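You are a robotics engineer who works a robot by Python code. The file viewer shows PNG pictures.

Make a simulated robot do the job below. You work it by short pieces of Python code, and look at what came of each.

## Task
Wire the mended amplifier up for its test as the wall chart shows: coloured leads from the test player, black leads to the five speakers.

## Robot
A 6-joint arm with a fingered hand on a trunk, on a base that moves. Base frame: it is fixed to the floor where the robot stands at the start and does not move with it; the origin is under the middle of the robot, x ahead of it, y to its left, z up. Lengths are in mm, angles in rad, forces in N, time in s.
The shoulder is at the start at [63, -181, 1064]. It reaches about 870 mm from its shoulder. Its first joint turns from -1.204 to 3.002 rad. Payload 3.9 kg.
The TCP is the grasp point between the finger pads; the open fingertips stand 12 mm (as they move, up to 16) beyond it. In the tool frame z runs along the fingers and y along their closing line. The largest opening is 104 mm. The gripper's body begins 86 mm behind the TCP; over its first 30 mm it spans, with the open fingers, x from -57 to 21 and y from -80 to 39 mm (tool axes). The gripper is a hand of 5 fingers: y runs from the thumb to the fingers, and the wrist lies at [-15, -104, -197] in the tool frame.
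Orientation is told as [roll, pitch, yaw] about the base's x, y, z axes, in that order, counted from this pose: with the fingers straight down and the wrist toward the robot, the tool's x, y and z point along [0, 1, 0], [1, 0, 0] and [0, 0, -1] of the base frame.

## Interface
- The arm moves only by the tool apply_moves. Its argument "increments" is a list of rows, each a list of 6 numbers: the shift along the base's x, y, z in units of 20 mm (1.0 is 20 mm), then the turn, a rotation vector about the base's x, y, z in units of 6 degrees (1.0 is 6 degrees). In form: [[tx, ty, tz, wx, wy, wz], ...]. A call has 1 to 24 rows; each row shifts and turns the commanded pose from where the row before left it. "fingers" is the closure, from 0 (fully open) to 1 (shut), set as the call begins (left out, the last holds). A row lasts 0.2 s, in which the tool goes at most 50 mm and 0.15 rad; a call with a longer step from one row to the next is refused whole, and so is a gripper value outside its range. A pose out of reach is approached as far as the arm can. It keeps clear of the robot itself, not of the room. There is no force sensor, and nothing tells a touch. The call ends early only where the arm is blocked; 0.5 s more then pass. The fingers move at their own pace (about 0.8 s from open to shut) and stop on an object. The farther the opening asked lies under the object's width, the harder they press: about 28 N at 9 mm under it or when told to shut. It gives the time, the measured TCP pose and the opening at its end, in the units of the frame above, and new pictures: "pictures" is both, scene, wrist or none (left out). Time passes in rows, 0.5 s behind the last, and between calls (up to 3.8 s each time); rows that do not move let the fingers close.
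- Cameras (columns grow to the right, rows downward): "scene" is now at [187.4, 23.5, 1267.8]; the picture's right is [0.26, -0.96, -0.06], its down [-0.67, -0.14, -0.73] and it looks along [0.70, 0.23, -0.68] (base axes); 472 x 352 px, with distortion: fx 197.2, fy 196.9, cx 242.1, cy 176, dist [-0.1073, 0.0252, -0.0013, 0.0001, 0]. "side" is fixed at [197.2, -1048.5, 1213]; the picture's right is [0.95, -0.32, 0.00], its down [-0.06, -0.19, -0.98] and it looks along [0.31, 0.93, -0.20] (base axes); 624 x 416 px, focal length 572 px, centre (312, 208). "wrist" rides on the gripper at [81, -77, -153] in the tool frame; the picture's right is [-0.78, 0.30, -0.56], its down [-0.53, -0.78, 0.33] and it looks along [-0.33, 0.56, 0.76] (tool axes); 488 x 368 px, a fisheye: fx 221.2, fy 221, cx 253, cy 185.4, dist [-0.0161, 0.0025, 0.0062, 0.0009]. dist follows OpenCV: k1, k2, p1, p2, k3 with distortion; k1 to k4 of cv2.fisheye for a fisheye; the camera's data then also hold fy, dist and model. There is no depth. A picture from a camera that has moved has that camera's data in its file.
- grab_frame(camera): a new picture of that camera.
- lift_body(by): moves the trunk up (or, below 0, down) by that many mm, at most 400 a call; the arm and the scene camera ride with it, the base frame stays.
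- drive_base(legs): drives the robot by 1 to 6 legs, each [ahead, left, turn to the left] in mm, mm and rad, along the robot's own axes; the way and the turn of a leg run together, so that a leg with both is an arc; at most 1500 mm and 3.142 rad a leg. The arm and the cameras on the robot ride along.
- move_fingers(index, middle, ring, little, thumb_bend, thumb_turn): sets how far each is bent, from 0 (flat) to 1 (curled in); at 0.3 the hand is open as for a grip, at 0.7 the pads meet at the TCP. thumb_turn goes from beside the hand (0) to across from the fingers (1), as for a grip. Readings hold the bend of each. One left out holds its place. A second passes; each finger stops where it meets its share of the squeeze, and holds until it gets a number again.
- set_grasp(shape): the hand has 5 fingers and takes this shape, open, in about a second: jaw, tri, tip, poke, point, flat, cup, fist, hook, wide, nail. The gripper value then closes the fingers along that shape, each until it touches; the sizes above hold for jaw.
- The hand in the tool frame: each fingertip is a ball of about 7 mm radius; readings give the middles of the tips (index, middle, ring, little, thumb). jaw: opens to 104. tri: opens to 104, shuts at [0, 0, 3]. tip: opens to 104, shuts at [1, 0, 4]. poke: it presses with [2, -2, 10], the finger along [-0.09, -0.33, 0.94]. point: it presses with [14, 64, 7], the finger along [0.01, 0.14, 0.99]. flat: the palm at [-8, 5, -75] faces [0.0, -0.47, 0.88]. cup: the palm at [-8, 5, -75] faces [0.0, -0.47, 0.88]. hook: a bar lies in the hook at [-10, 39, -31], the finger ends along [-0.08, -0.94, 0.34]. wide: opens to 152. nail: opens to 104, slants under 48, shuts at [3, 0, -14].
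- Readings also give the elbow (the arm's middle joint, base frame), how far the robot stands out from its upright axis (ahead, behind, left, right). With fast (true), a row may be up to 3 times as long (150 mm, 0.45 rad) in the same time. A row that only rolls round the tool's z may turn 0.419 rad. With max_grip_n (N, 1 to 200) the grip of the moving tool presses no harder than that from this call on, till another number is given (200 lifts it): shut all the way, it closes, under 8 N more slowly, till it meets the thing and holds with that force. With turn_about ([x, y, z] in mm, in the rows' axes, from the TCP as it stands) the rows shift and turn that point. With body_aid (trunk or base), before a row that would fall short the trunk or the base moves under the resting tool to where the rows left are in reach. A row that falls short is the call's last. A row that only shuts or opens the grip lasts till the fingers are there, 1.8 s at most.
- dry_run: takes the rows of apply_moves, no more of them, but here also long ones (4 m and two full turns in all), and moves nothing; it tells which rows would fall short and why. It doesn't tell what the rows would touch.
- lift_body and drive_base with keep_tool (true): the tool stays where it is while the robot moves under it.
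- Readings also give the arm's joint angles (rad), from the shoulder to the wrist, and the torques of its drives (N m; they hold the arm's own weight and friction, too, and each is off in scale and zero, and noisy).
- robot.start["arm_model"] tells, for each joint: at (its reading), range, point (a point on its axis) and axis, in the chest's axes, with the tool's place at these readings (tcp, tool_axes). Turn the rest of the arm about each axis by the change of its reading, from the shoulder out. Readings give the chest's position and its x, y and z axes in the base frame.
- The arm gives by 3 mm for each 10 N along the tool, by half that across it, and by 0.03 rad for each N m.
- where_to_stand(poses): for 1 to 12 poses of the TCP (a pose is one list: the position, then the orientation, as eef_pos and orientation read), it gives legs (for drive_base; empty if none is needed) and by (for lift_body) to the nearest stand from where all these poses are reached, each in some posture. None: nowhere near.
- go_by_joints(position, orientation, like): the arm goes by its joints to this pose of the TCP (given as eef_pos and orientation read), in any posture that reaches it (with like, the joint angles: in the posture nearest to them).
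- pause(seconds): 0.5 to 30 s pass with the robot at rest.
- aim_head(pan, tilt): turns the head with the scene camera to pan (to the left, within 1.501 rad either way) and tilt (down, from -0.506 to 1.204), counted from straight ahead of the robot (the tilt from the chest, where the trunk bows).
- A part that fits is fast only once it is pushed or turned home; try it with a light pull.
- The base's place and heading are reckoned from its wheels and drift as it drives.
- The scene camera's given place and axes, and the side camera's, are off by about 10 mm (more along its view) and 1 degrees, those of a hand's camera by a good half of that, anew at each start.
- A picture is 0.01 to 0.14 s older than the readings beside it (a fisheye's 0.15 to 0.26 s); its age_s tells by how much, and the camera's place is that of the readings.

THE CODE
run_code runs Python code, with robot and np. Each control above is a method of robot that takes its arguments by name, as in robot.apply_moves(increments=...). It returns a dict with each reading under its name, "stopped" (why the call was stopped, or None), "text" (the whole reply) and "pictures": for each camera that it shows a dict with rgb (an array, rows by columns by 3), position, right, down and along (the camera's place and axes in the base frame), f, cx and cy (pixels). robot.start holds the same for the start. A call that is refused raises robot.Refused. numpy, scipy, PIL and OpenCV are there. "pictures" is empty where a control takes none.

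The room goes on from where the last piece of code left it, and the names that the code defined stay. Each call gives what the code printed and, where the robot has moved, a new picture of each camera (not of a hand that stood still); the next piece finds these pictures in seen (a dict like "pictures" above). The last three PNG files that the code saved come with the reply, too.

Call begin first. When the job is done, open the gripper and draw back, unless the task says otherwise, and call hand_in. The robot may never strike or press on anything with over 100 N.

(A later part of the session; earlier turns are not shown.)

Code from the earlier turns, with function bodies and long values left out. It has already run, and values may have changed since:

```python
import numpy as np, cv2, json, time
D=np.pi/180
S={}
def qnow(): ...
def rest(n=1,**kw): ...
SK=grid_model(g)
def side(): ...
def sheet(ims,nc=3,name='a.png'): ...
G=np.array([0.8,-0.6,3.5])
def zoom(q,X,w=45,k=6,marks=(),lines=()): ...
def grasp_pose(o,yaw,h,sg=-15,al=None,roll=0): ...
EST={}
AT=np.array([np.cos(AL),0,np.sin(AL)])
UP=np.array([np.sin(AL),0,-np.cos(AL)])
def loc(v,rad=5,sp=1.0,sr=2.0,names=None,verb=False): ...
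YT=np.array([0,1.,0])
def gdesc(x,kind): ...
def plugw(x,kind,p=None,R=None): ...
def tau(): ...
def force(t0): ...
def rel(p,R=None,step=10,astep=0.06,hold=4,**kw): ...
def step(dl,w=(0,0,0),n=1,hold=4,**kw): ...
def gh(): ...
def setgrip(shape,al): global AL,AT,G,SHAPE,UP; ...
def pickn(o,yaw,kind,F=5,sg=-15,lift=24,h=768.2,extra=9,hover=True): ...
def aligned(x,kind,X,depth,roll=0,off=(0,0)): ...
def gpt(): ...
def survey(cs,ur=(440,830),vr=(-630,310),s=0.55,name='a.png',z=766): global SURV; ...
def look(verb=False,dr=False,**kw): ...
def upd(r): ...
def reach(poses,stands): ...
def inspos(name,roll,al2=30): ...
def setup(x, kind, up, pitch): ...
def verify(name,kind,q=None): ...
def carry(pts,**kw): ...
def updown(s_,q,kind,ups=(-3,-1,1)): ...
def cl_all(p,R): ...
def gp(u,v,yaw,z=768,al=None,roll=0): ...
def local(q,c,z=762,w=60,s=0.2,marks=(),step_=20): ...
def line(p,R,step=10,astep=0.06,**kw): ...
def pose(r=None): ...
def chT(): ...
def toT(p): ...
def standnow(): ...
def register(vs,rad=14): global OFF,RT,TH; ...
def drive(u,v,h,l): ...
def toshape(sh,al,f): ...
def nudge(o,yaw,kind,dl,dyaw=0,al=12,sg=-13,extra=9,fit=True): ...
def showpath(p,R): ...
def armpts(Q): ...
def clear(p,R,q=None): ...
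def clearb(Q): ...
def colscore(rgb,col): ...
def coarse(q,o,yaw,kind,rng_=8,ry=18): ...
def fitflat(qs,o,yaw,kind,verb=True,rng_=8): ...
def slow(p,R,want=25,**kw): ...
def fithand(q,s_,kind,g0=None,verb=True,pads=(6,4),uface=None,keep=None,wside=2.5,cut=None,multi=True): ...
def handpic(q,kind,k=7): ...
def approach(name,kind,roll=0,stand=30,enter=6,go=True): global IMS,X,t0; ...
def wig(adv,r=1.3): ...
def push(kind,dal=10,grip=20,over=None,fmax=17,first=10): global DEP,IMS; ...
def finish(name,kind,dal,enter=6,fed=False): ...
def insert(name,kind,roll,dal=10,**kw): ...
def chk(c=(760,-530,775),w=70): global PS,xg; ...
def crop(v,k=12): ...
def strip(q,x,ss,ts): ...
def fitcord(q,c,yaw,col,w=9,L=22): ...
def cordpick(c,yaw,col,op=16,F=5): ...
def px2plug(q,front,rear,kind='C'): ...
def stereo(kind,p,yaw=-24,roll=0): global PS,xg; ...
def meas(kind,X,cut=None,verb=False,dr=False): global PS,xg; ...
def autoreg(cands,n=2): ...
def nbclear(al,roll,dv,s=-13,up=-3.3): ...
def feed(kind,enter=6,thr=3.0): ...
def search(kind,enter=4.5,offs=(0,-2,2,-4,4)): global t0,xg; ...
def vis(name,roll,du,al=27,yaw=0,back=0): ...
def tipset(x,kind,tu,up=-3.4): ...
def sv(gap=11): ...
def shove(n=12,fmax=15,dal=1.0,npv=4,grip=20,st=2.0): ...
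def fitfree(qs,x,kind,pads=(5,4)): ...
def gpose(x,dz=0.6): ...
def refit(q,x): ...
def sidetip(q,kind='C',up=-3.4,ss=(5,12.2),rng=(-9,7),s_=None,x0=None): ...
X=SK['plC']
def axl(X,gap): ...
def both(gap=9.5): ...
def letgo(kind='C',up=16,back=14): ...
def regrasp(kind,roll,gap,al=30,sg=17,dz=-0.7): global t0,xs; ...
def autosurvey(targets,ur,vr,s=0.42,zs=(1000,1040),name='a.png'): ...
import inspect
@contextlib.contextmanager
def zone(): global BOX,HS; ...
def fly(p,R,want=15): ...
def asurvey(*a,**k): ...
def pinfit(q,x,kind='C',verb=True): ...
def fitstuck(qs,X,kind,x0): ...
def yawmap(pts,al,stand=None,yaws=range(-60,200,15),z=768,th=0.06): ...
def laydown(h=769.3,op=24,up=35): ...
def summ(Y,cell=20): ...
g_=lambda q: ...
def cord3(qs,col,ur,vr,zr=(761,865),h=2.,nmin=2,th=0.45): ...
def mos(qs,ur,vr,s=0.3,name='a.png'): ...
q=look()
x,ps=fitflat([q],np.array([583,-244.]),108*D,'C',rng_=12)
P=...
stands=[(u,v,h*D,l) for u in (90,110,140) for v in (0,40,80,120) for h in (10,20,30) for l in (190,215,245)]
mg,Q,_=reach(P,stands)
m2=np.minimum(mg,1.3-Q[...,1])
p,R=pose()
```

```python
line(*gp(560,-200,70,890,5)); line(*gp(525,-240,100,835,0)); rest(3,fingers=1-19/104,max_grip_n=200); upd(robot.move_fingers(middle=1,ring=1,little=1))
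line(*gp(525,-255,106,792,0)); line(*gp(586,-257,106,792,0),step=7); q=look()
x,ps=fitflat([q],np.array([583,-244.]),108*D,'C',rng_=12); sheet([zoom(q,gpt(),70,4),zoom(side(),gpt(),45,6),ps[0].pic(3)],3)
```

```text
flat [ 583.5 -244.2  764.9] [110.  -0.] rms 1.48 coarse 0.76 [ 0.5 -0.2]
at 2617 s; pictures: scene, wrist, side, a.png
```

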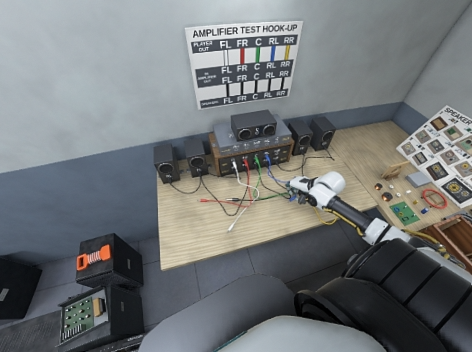

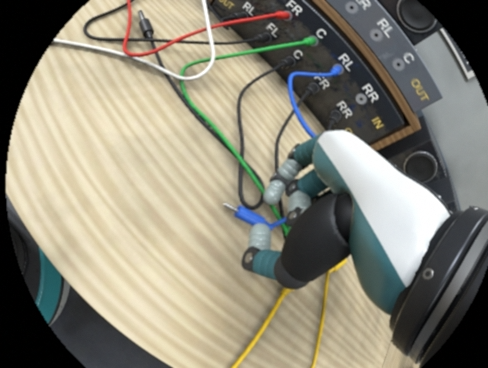

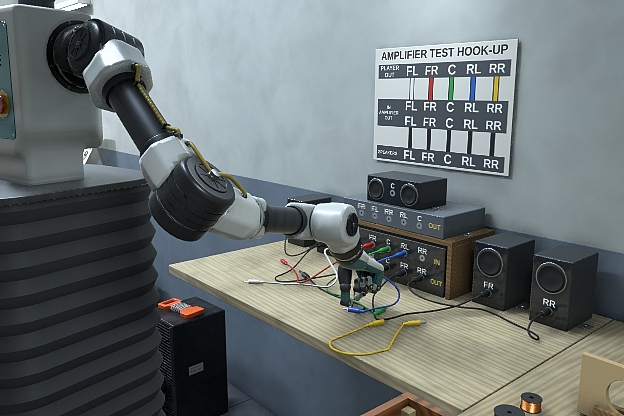

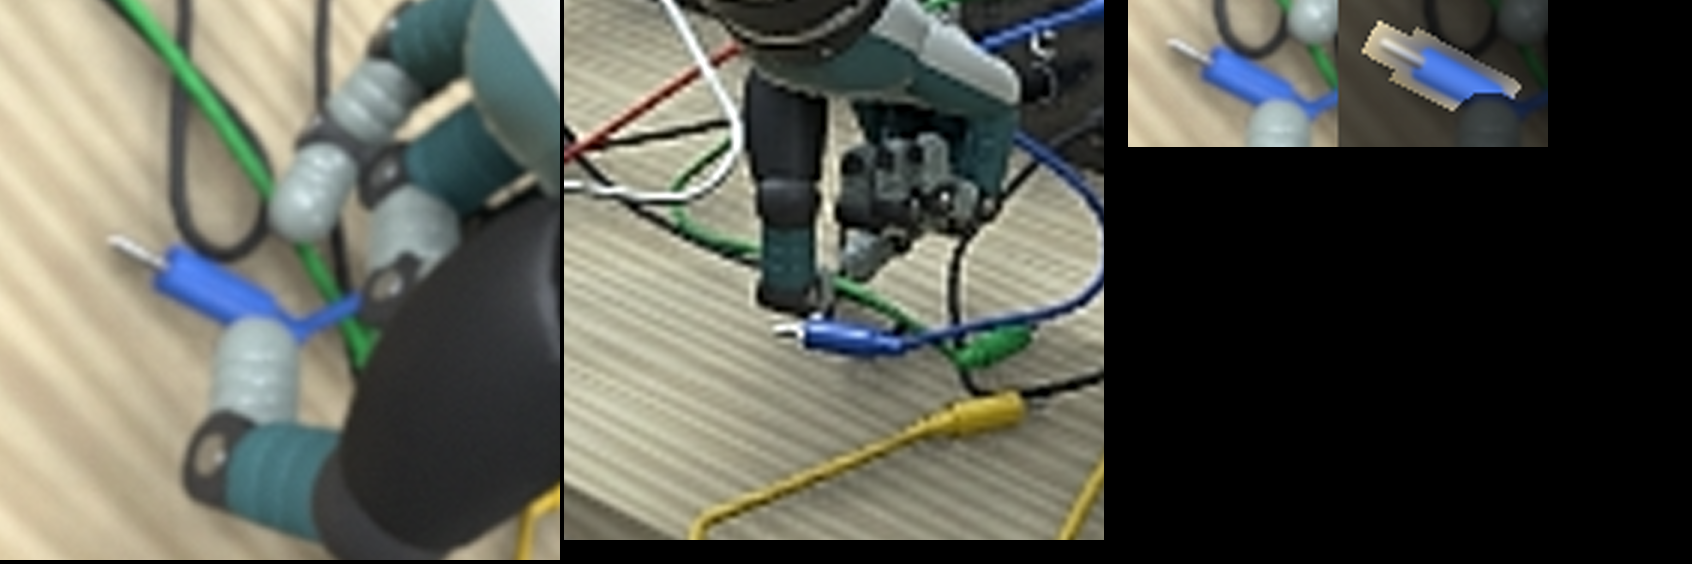

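```python
p,R=grasp_pose(x,x[3],771.8,-15); t0=tau(); rel(p,R,step=6); look(); print(gh(),force(t0))
n_=np.array([-np.sin(x[3]),np.cos(x[3]),0]); step(n_*26,n=5); step(-n_*5,n=1); q1=look()
step([0,0,22],n=3); q=look()
x,ps=fitflat([q],x[:2]+n_[:2]*20,x[3],'C',rng_=10); sheet([zoom(q1,gpt()-[0,0,22],60,4),zoom(q,gpt(),60,4),ps[0].pic(3)],3)
```

```text
771.9 [-0.22  0.43 -0.44]
flat [ 566.4 -262.8  764.9] [138.7   0. ] rms 1.1 coarse 0.61 [-0.3 -1.7]
at 2624 s; pictures: scene, wrist, side, a.png
```

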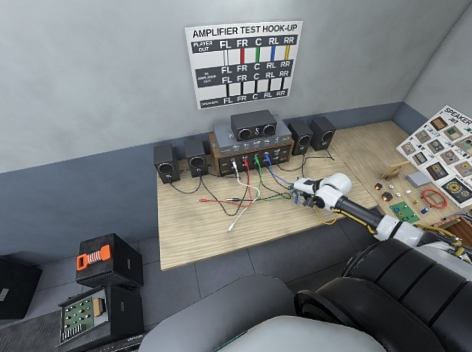

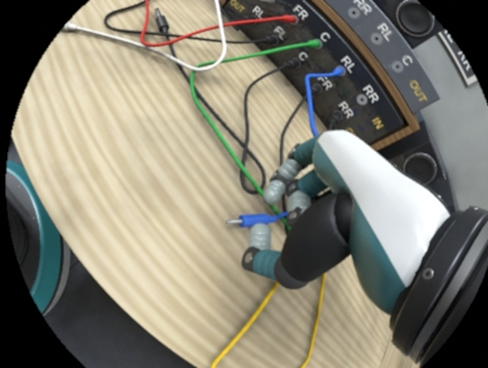

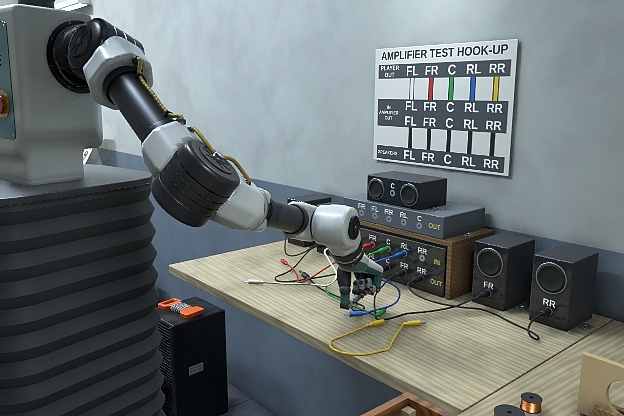

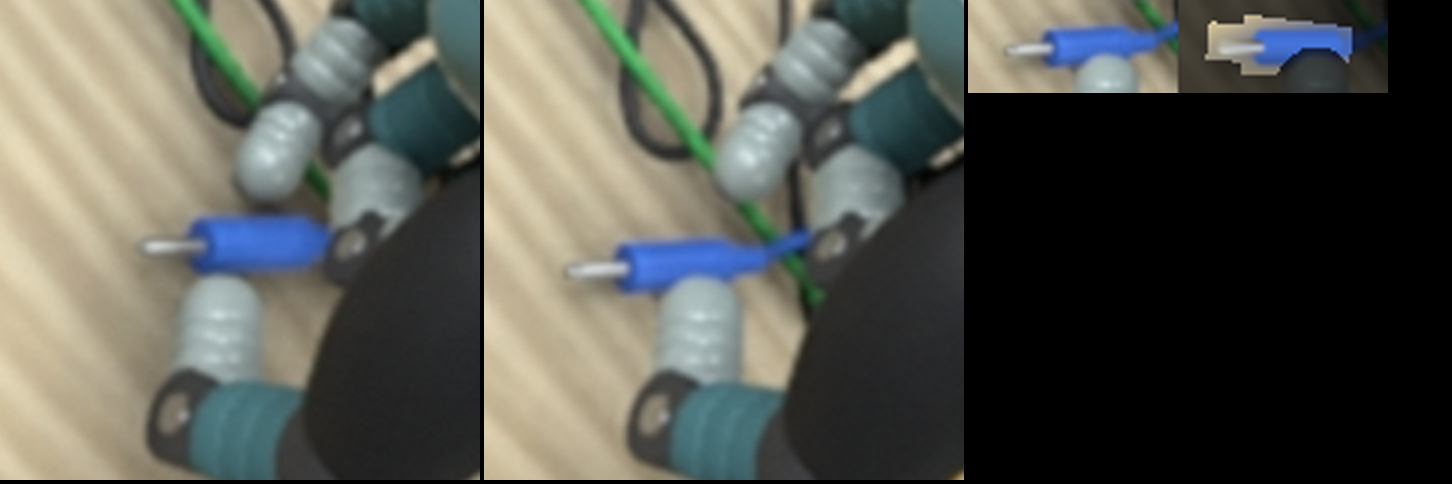

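```python
xg=pickn(x[:2],x[3],'C',sg=-14,lift=14,h=768.0,extra=8)
```

```text
flat [ 565.6 -263.5  764.9] [144.4  -0. ] rms 0.92 coarse 0.91 [ 0.2 -0.7]
flat [ 565.5 -263.   764.9] [147.3  -0. ] rms 1.22 coarse 0.87 [-0.1  0.6]
at [ 0.17  0.94  1.02  0.18 -0.04 -0.2 ] 769.0 -2.0
at [ 0.13 -0.49  0.15 -0.09 -0.05  0.37] 768.1 -2.2
shut 6.2 [3.8, 8.9, -13.7] [2.8, -12.7, -14.9] 768.3 [-0.89 -1.19 -3.19]
hand s=-14.4 y=0.4 up=-3.4 yaw=-12.1 pitch=-0.0 tip [27.6 -5.4 -3.4] rms 1.14
lifted 5.6 [4.5, 8.2, -13.7] [2.8, -12.7, -14.9]
hand s=-14.1 y=-0.3 up=-3.4 yaw=-9.9 pitch=-0.0 tip [27.4 -5.  -3.4] rms 0.89
at 2635 s; pictures: scene, wrist, side, a.png
```

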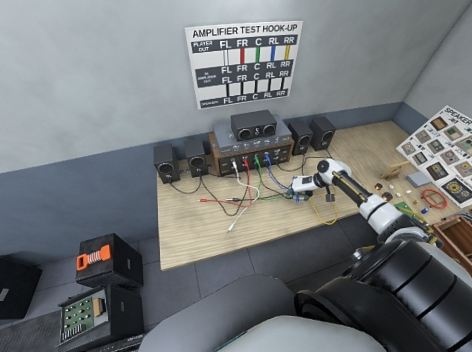

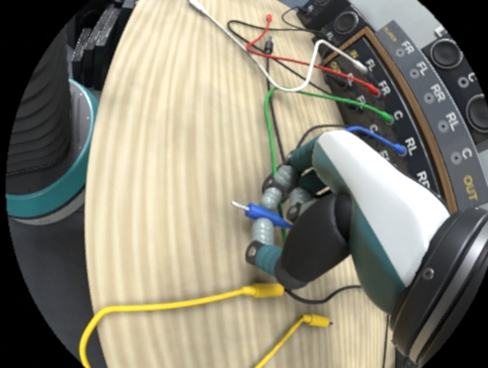

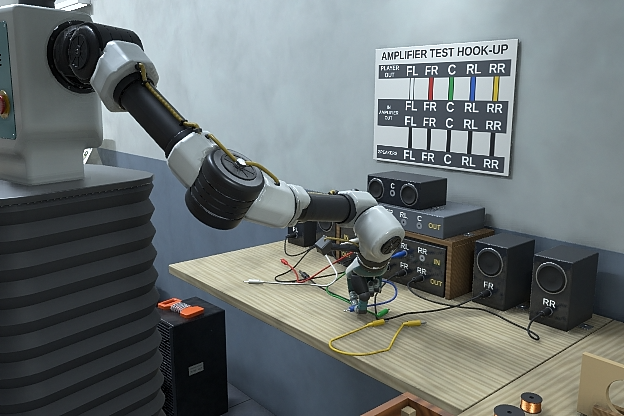

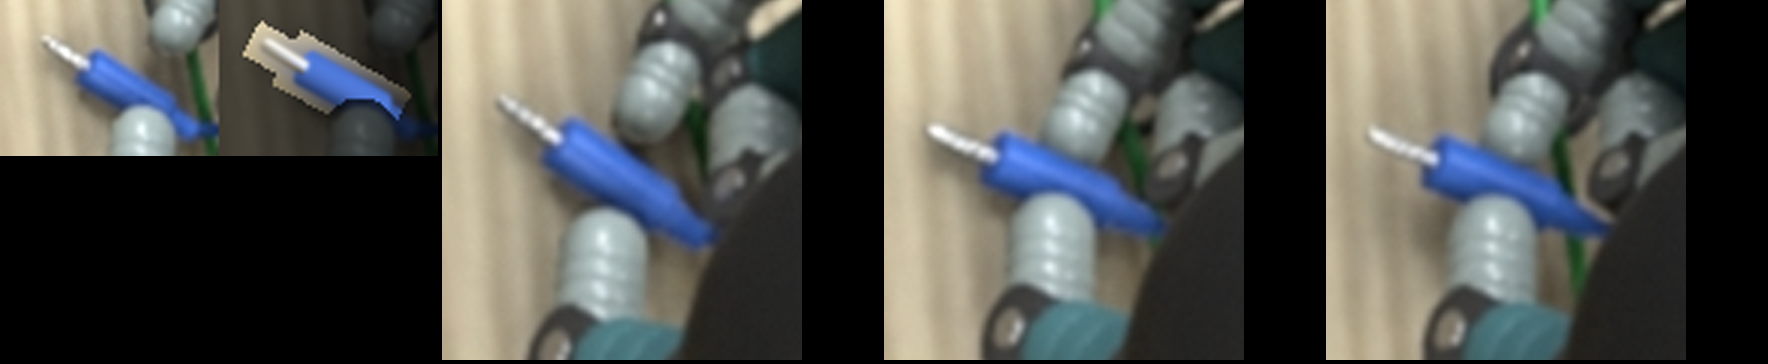

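```python
rest(3,fingers=1.0,max_grip_n=9); ims=[]
for a in ((540,-245,130,786,0),(515,-190,100,786,0),(515,-135,72,784,0)):
    line(*gp(*a)); print(S['opening']); ims.append(zoom(side(),np.array([600,-210,810.]),70,4))
sheet(ims,3)
```

```text
4.0
4.0
4.0
at 2643 s; pictures: scene, wrist, side, a.png
```

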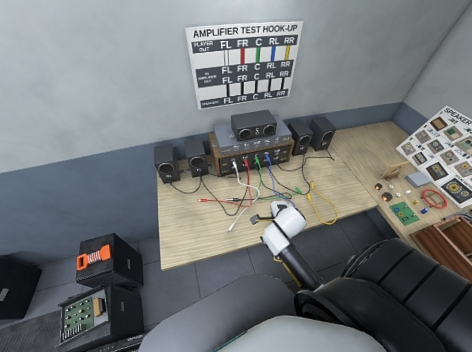

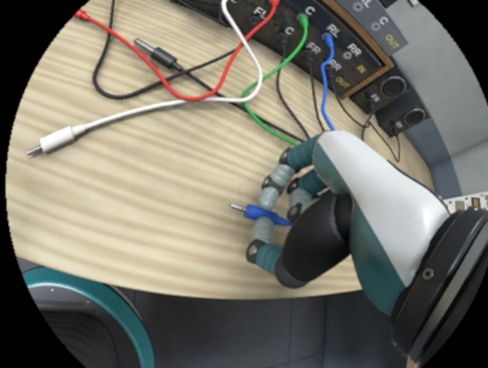

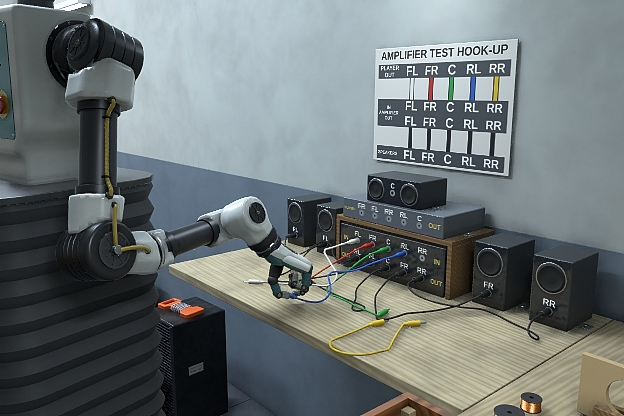

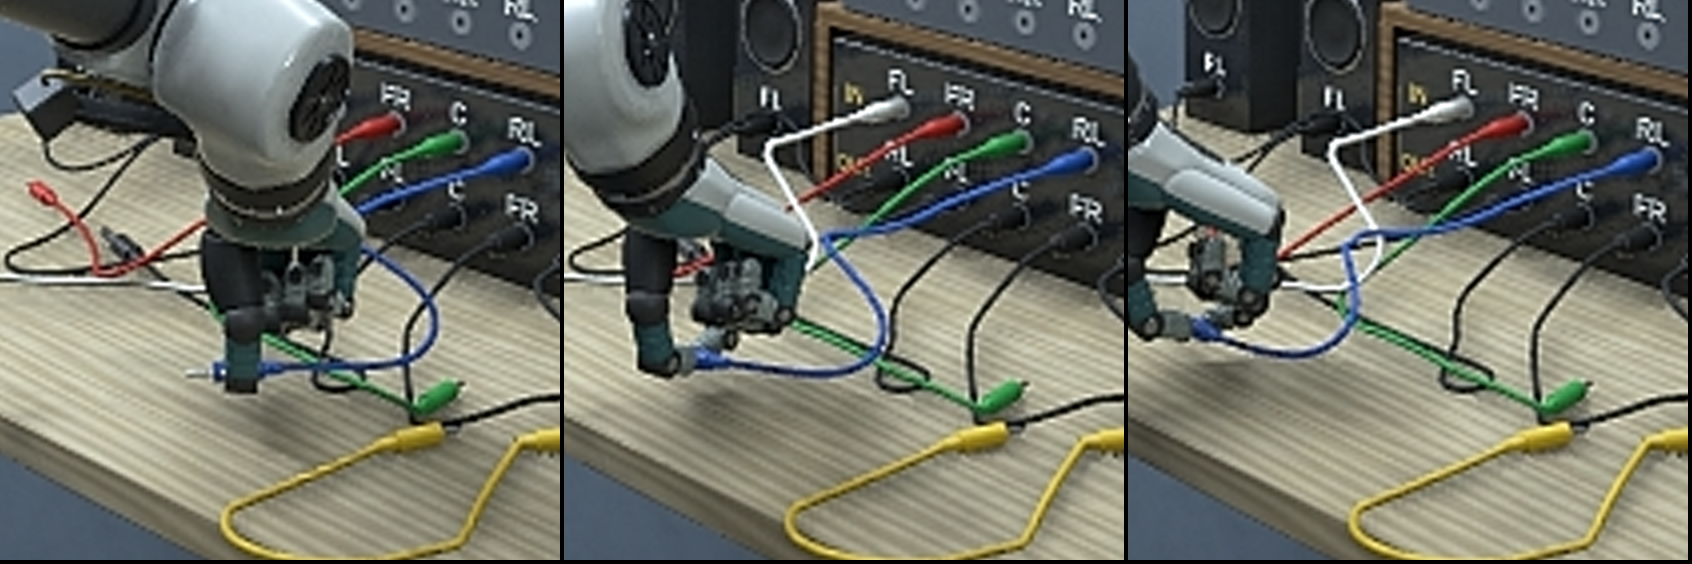

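```python
laydown(h=770.5,op=26,up=40); line(*gp(520,-150,60,860,0))
ZONES=[[[595,-300,700],[800,-40,850]],[[540,-260,700],[600,-170,835]]]
with zone(): survey([([570,-160,1020],50,-5,10),([640,-300,1020],50,-5,10)],ur=(440,830),vr=(-450,-40),s=0.3)
```

```text
at 2656 s; pictures: scene, wrist, side, a.png
```

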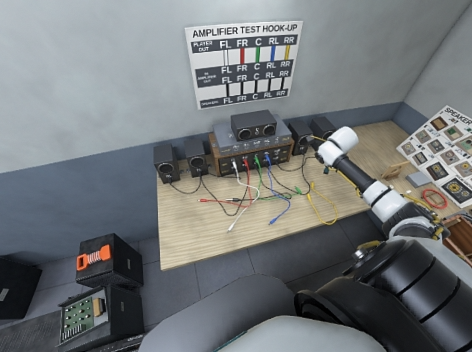

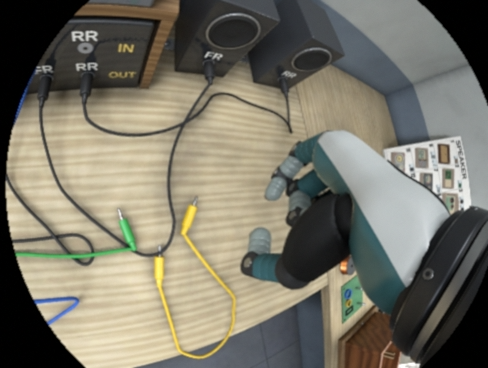

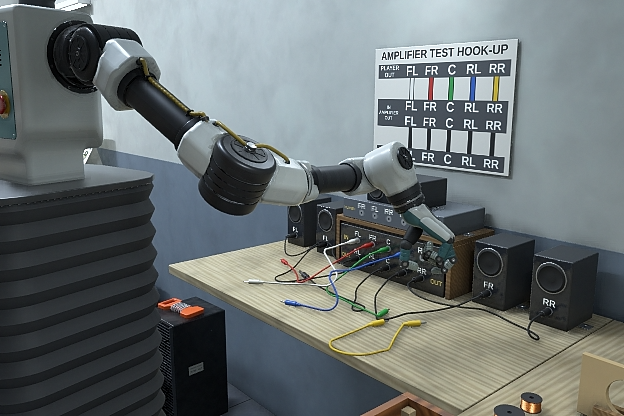

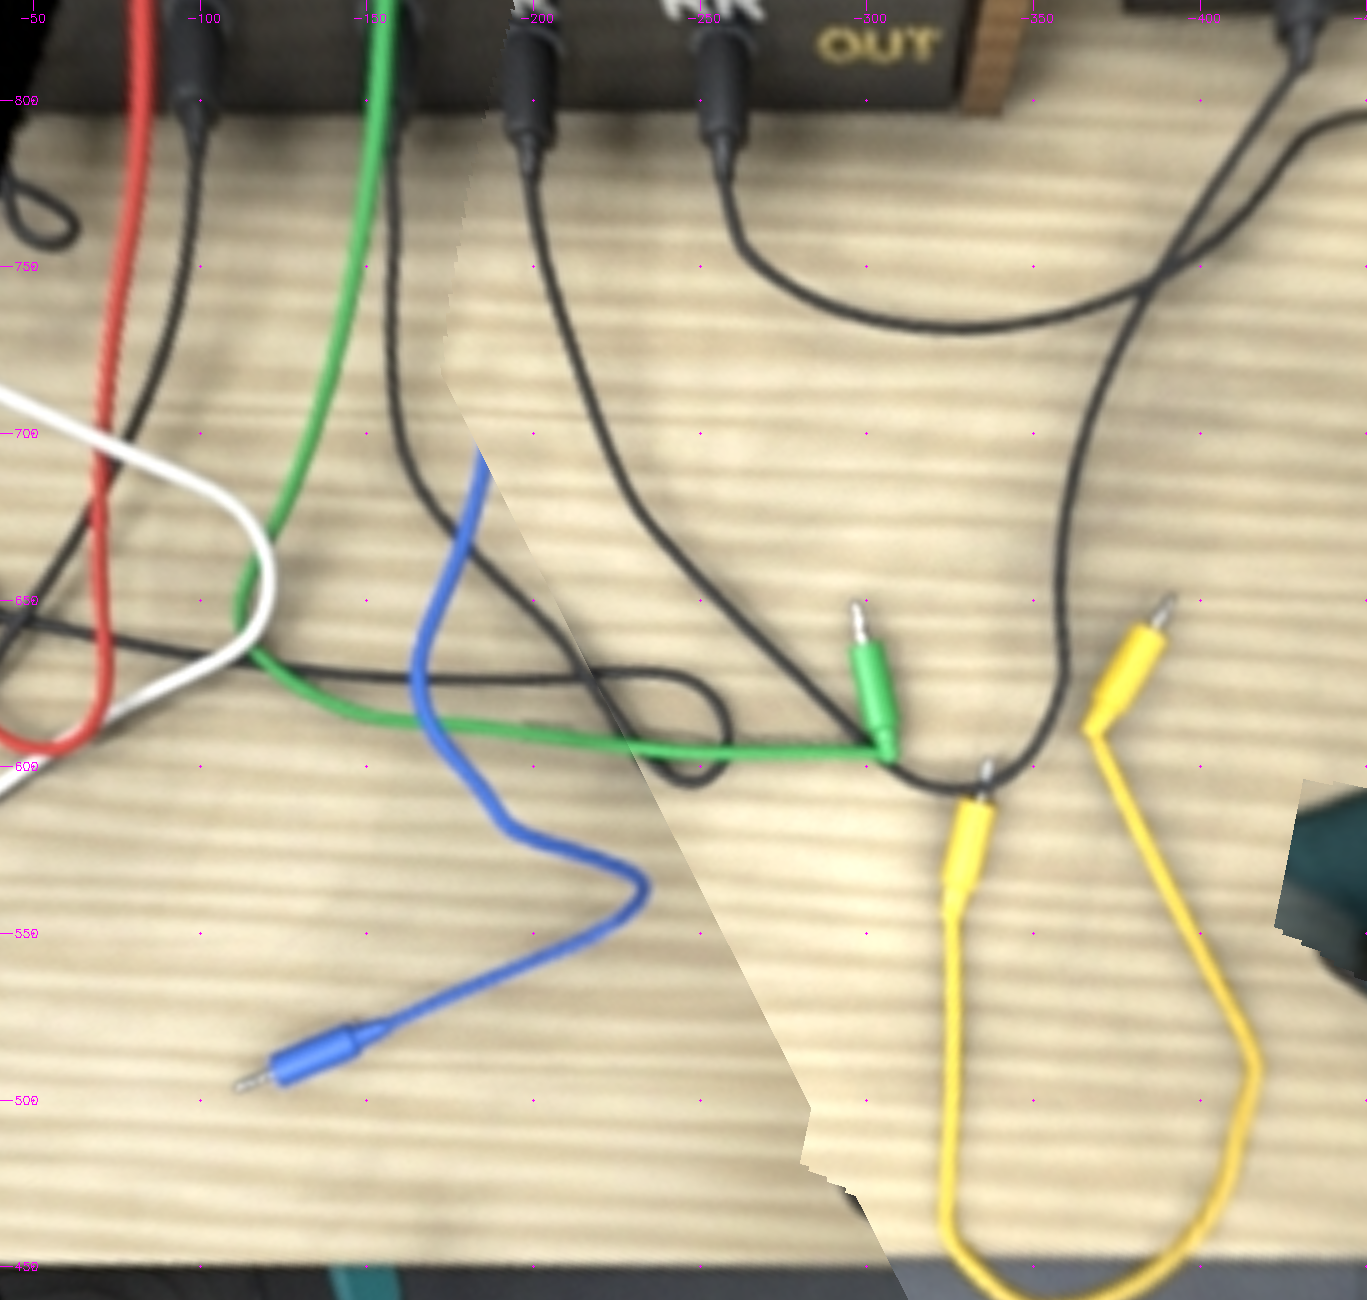

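```python
COL='yellow'; setgrip('nail',27)
ZONES=[[[595,-270,700],[800,-40,850]],[[540,-240,700],[600,-150,835]]]
o=np.array([590,-333.]); yaw=-13*D
with zone(): print(clear(*gp(573,-329,-13,815,27)))
line(*gp(590,-380,10,860,15,-8)); line(*gp(573,-335,-13,815,27))
xg=pickn(o,yaw,'C',sg=-17,lift=20,h=767.9)
```

```text
(14.5, 16)
flat [ 589.1 -335.4  764.9] [-12.2  -0. ] rms 2.16 coarse 0.84 [ 1.1 -0.4]
flat [ 589.1 -334.9  764.9] [-14.3  -0. ] rms 2.02 coarse 0.83 [0.9 0.5]
at [ 0.3  -0.89  0.44 -0.1  -0.    0.34] 768.3 -0.6
at [-0.78  0.31  0.53  0.08  0.05 -0.03] 768.4 -0.0
shut 6.1 [3.8, 9.5, -13.5] [2.6, -12.9, -15.4] 768.3 [ 0.28  0.71 -0.18]
hand s=-16.7 y=-5.2 up=-3.4 yaw=17.9 pitch=-0.0 tip [30.6  3.8 -3.4] rms 2.04
lifted 6.1 [3.8, 9.5, -13.5] [2.6, -12.9, -15.4]
hand s=-17.0 y=-3.1 up=-3.4 yaw=4.7 pitch=0.0 tip [30.9 -0.6 -3.4] rms 1.63
at 2673 s; pictures: scene, wrist, side, a.png
```

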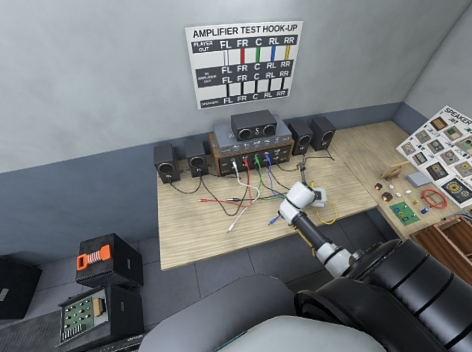

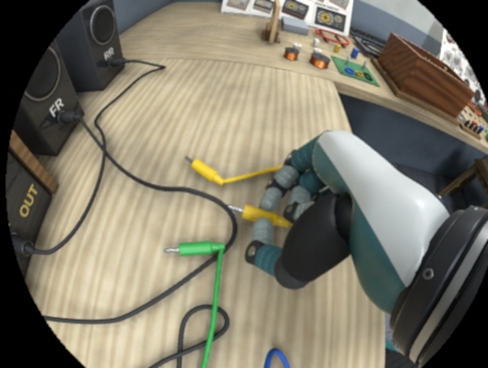

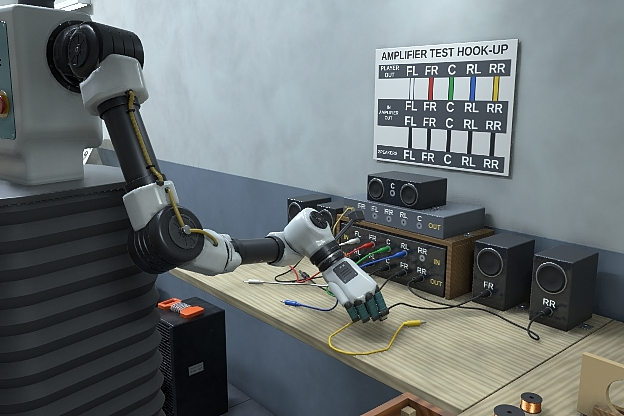

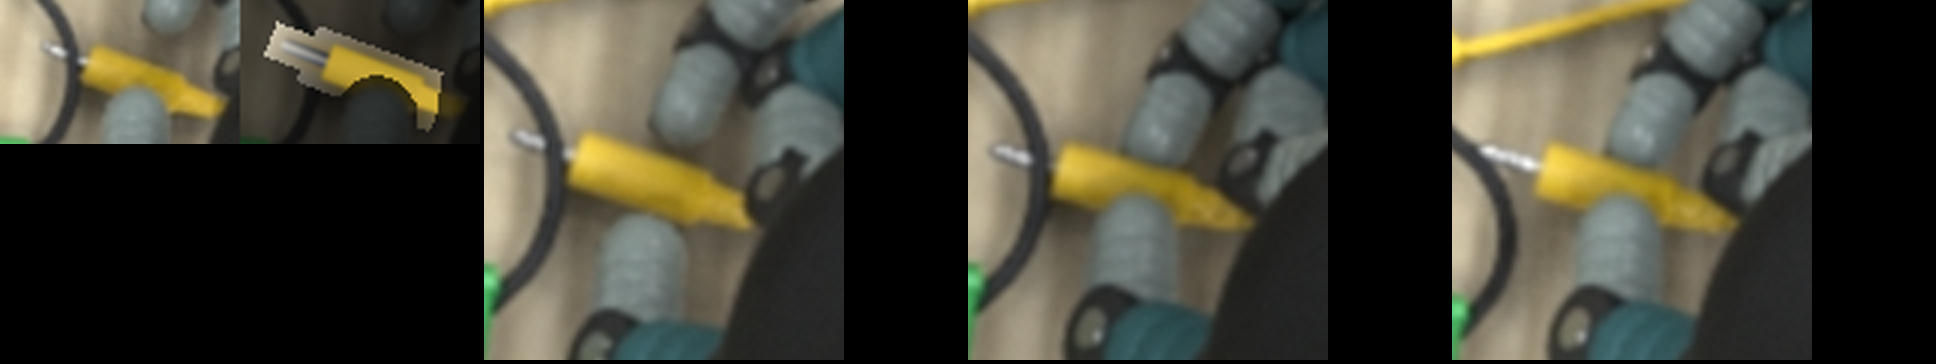

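```python
rest(4,fingers=1.0,max_grip_n=8); q=look(); xg=pinfit(q,setup(np.r_[G+17*AT-3.4*UP-1*YT,0,0],'C',-3.4,0)); im0=handpic(q,'C',4)
for a in ((590,-385,-10,825,27,-5),(660,-375,-5,855,27,-10),(700,-300,-15,858,27,-10),(705,-255,-27,858,27,-10)):
    line(*gp(*a)); print(S['opening'])
rest(3); q=look(); xg=pinfit(q,setup(xg,'C',-3.8,2)); x_,im=sidetip(q,up=-3.8)
sheet([im0,handpic(q,'C',6),im],3)
```

```text
pin s=-18.0 y=-1.5 up=-3.4 yaw=-1.7 pitch=-0.0 tip [31.6 -2.4 -3.4] body off -0.06 w 10.1
5.1
5.1
5.1
5.2
pin s=-18.2 y=-2.3 up=-3.8 yaw=1.0 pitch=2.0 tip [32.1 -1.7 -2.7] body off -0.20 w 10.9
side: tip up -1.3 contrast 155/-6 s=-18.1 y=-2.2 up=-3.8 yaw=-0.2 pitch=4.5 tip [32.  -2.4 -1.3]
at 2684 s; pictures: scene, wrist, side, a.png
```

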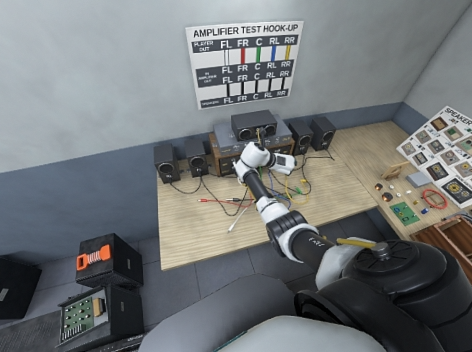

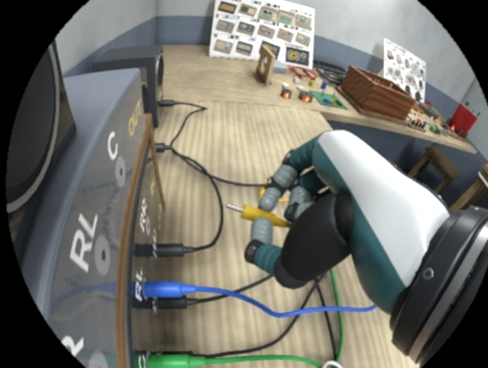

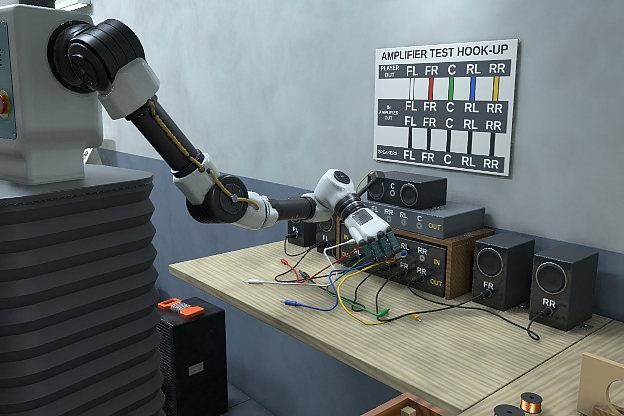

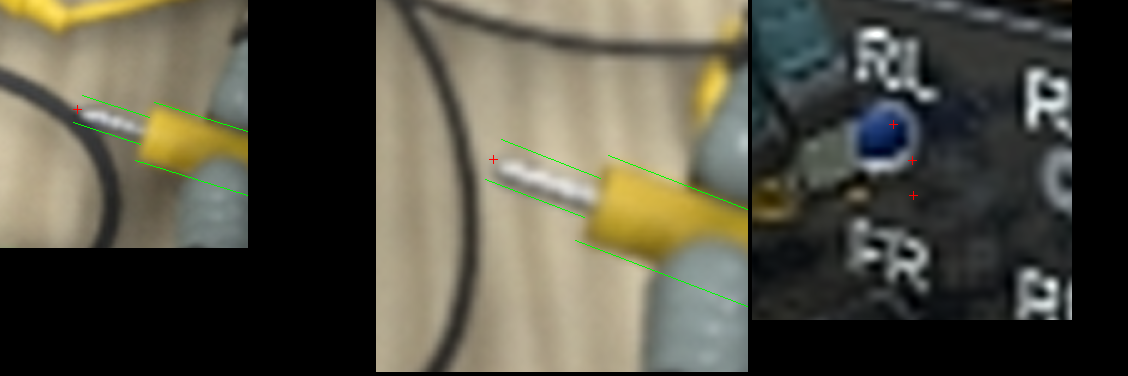

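```python
step([0,-18,-4],n=2); q=look(); xg=pinfit(q,setup(xg,'C',-3.8,2)); x_,im=sidetip(q,up=-3.8)
sheet([handpic(q,'C',6),im],3)
```

```text
pin s=-17.7 y=-2.2 up=-3.8 yaw=1.0 pitch=2.0 tip [31.5 -1.7 -2.7] body off -0.22 w 10.9
side: tip up -1.4 contrast 133/31 s=-17.5 y=-2.2 up=-3.8 yaw=-0.1 pitch=4.4 tip [31.4 -2.3 -1.4]
at 2685 s; pictures: scene, wrist, side, a.png
```

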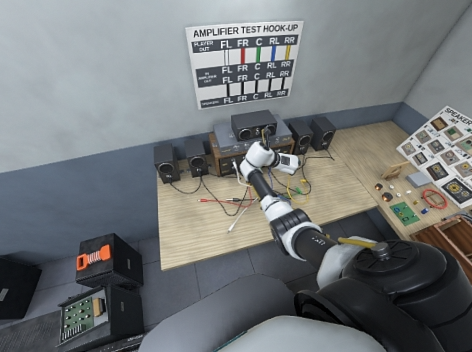

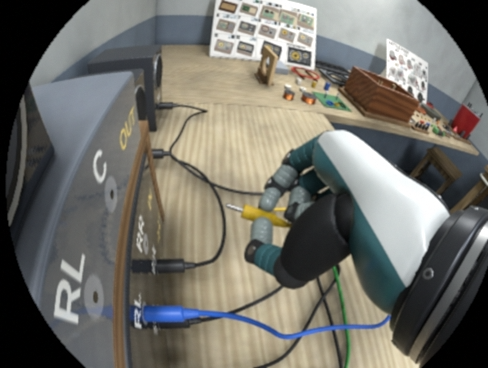

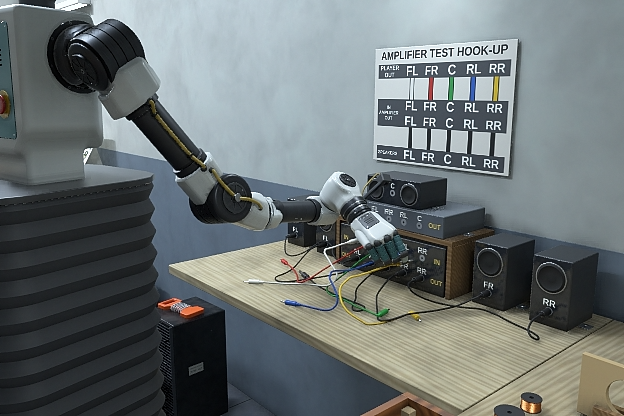

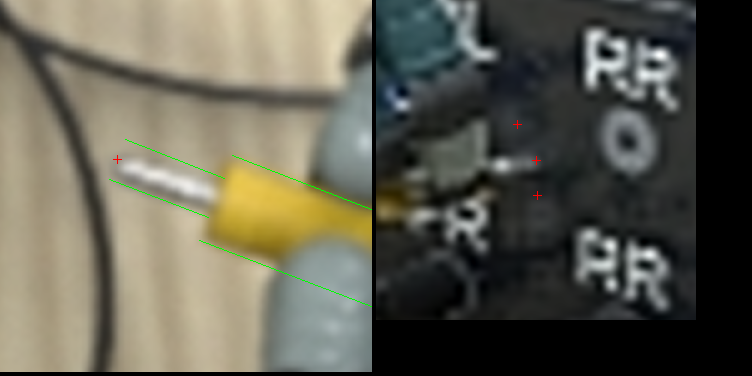

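```python
xg=tipset(x_,'C',-1.8,-4.2)
approach('inRR','C',roll=-12,stand=38,go=False)
print(S['opening'],gdesc(xg,'C'))
ok=feed('C',5.5,thr=2.8); print(ok,S['opening']); both()
```

```text
pin s=-17.4 y=-2.0 up=-4.2 yaw=0.1 pitch=4.4 tip [31.3 -2.  -1.8] body off 0.01 w 10.3
[-38.98   0.38   0.72] [ 1.   -0.01 -0.  ] 3 True
[-32.18   0.96   0.27] [ 1.  0. -0.] 2 True
  moved in hand? [-0.6 -0.  -0.3]
[-11.67   0.04  -0.01] [ 1.    0.01 -0.  ] 0 [0. 0. 0.]
[-4.  0.  0.] [ 1.    0.01 -0.  ] 0 [0. 0. 0.]
5.2 s=-17.3 y=-1.8 up=-4.2 yaw=-0.5 pitch=4.4 tip [31.2 -2.  -1.8]
feed -0.5:[-0.2  0.1  0. ] 1.1:[-0.1  0.7  0.6] 2.7:[0.8 1.2 0.8] 4.3:[ 1.6 -0.4  0.3] 5.9:[1.6 0.4 0.8]
True 4.1
at 2697 s; pictures: scene, wrist, side, a.png, b.png
```

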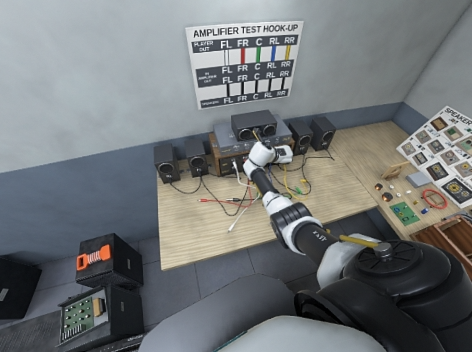

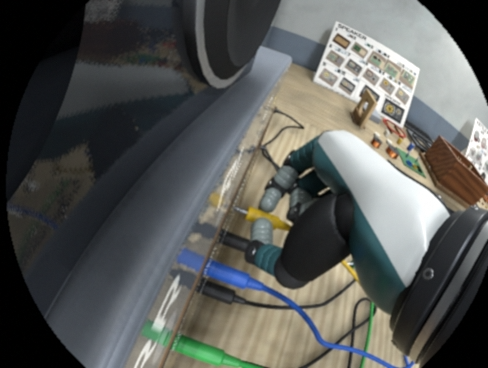

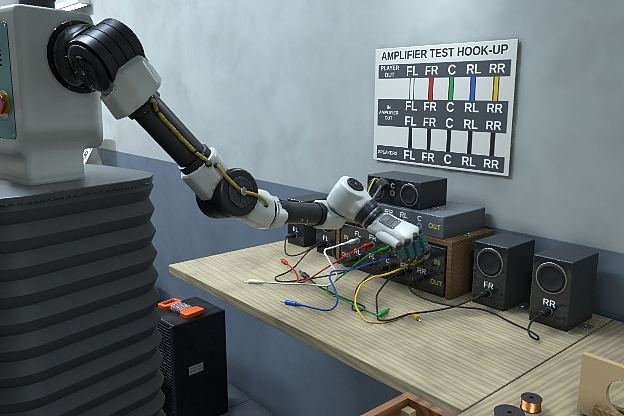

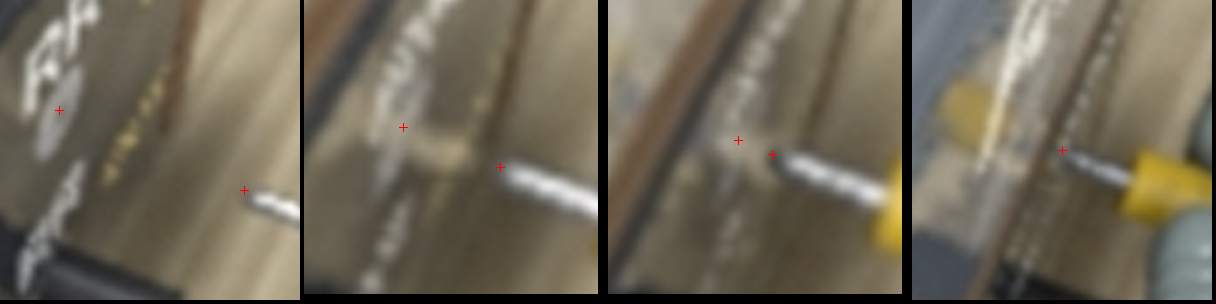

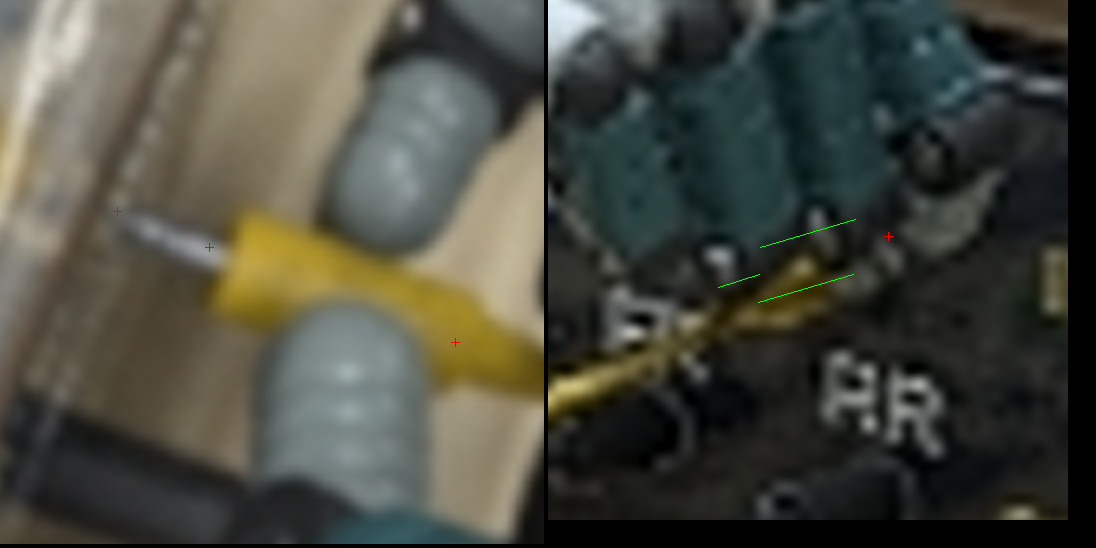

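```python
step([-30,0,2],n=4); q=look(); print(len(q['det']),S['opening'],gpt()-X); xg=pinfit(q,xg); im0=handpic(q,'C',5); s0=side()
c=gpt(); p,R=gp(725,-272,-20,850,27,-10); rel(p,R); q=look(dr=True); pe,Re=pose(); print('dr vs reading',(EST['p']-pe).round(1),len(q['det']))
xg=pinfit(q,xg); x_,im=sidetip(q,up=-4.8)
sheet([im0,handpic(q,'C',5),im,zoom(s0,X-[40,0,0],20,9,[X])],4)
```

```text
2 4.1 [-54.16  -1.3    6.93]
pin s=-14.1 y=-3.4 up=-4.2 yaw=8.8 pitch=4.4 tip [28.2  0.8 -2.1] body off -0.05 w 10.6
dr vs reading [-0.9 -0.8  2.6] 1
pin s=-14.4 y=-2.5 up=-4.2 yaw=2.3 pitch=4.4 tip [28.4 -1.4 -2. ] body off -0.07 w 10.1
side: tip up 2.1 contrast 94/24 s=-14.0 y=-2.1 up=-4.7 yaw=-2.6 pitch=14.6 tip [27.9 -3.4  2.1]
at 2702 s; pictures: scene, wrist, side, a.png
```

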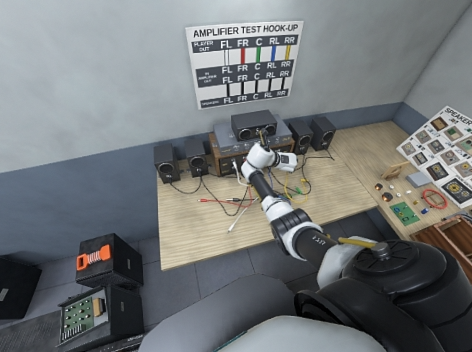

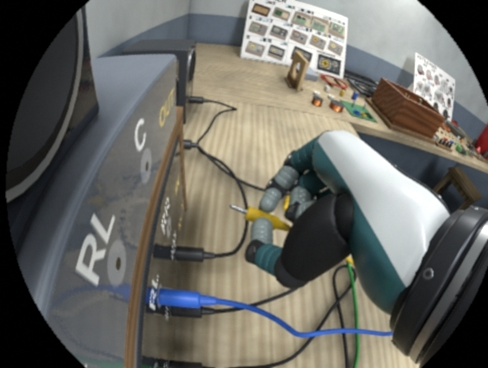

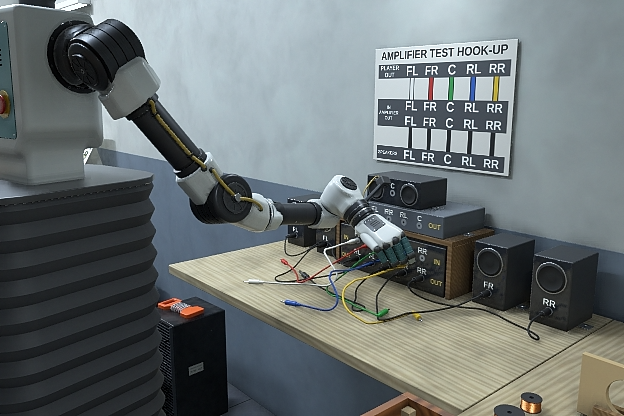

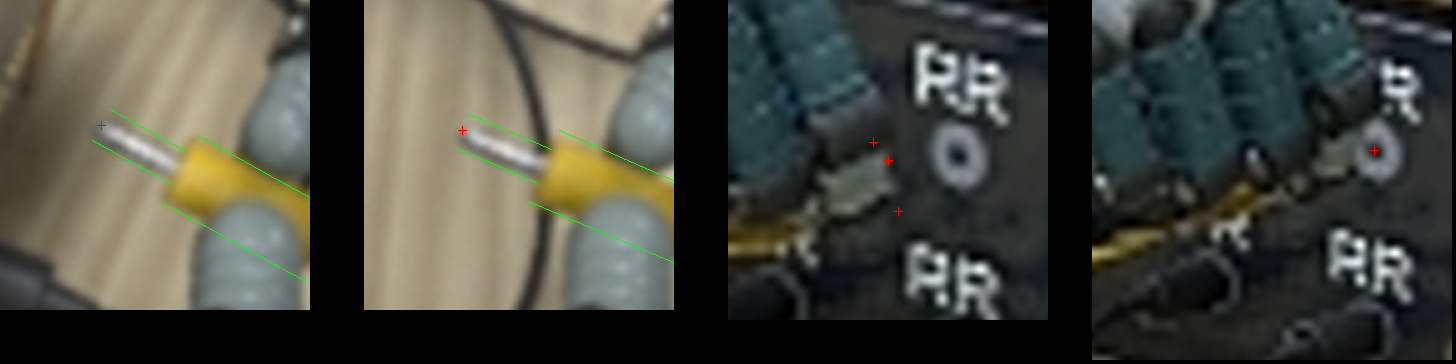

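```python
print(clear(*gp(708,-277,-32,853,27,-10)))
line(*gp(708,-277,-32,853,27,-10)); rest(3); pe,Re=pose(); q=look(); print('loc vs reading',(EST['p']-pe).round(1),len(q['det']),S['opening'])
xg=pinfit(q,setup(xg,'C',-4.8,2)); x_,im=sidetip(q,up=-4.8)
sheet([handpic(q,'C',6),cv2.resize(im,None,fx=1.5,fy=1.5)],4)
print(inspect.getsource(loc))
```

```text
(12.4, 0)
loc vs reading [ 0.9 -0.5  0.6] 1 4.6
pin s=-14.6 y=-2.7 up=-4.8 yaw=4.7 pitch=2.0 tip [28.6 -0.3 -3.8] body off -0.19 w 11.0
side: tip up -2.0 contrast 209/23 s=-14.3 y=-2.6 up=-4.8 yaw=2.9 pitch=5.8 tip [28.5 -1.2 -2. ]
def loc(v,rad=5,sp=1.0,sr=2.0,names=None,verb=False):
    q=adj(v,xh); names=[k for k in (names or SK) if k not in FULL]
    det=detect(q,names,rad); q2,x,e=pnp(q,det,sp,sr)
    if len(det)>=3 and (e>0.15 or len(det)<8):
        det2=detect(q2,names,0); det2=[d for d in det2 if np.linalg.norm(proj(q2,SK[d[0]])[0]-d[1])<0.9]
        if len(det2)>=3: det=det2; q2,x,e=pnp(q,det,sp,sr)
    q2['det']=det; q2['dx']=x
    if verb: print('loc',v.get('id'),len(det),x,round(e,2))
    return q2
at 2704 s; pictures: scene, wrist, side, a.png
```

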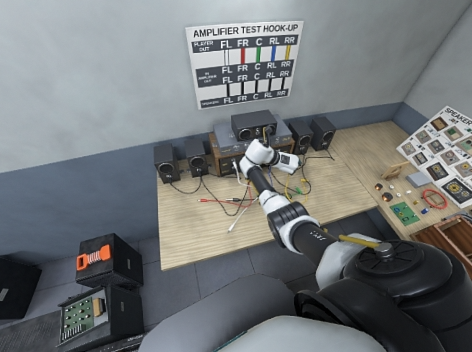

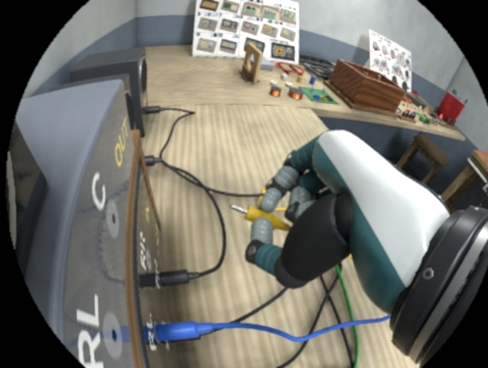

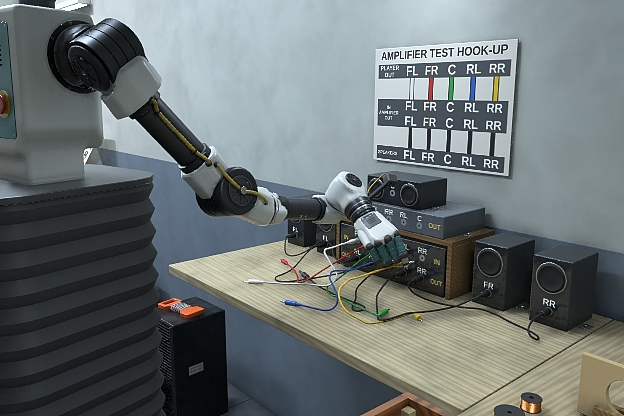

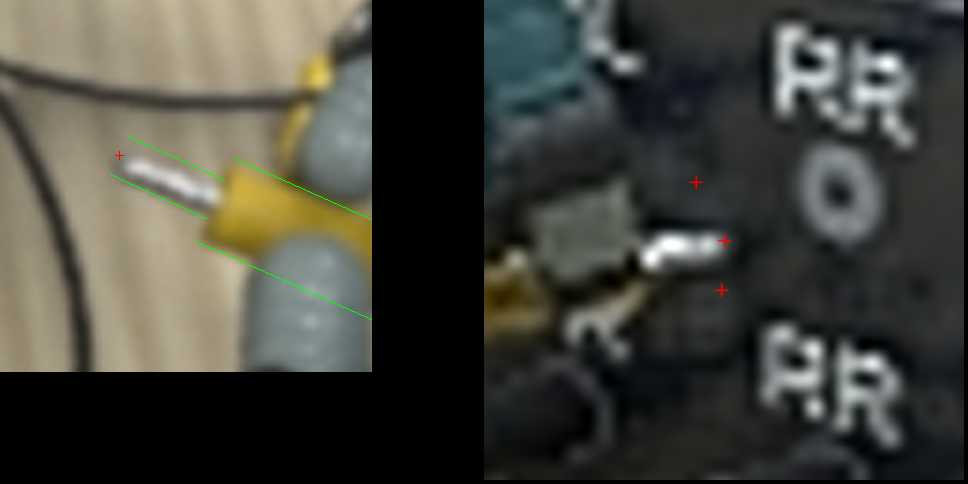

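```python
xg=tipset(x_,'C',-2.6,-4.8); X=SK['inRR']
p,R=aligned(xg,'C',X,-36,-12*D); rel(p,R); rest(2)
E0=EST['p'].copy(); ER=EST['R'].copy(); q=look(); print('loc-dr',(EST['p']-E0).round(1),len(q['det']),'reading-dr',(pose()[0]-E0).round(1))
xg=pinfit(q,xg); t_,a_=plugw(xg,'C'); print(t_-X,a_)
def axl2(x):
    t_,a_=plugw(x,'C'); return [(t_-a_*13.7+[0,0,s],t_-a_*39.3+[0,0,s]) for s in (5.5,-5.5)]+[(t_-a_*39.3,t_-a_*49)]
sheet([zoom(q,X+(t_-X)/2,30,7,[t_,X]),zoom(side(),X-[55,0,0],24,11,[X],axl2(xg)),zoom(side(),X-[55,0,0],24,11,[X])],3)
```

```text
loc-dr [-0.5  0.6 -0.1] 3 reading-dr [-0.6  0.7 -0.3]
pin s=-14.6 y=-2.3 up=-4.8 yaw=6.6 pitch=4.5 tip [28.7  0.9 -2.6] body off -0.02 w 10.8
[-36.2   -1.18   0.26] [ 1.   -0.05  0.01]
at 2707 s; pictures: scene, wrist, side, a.png
```

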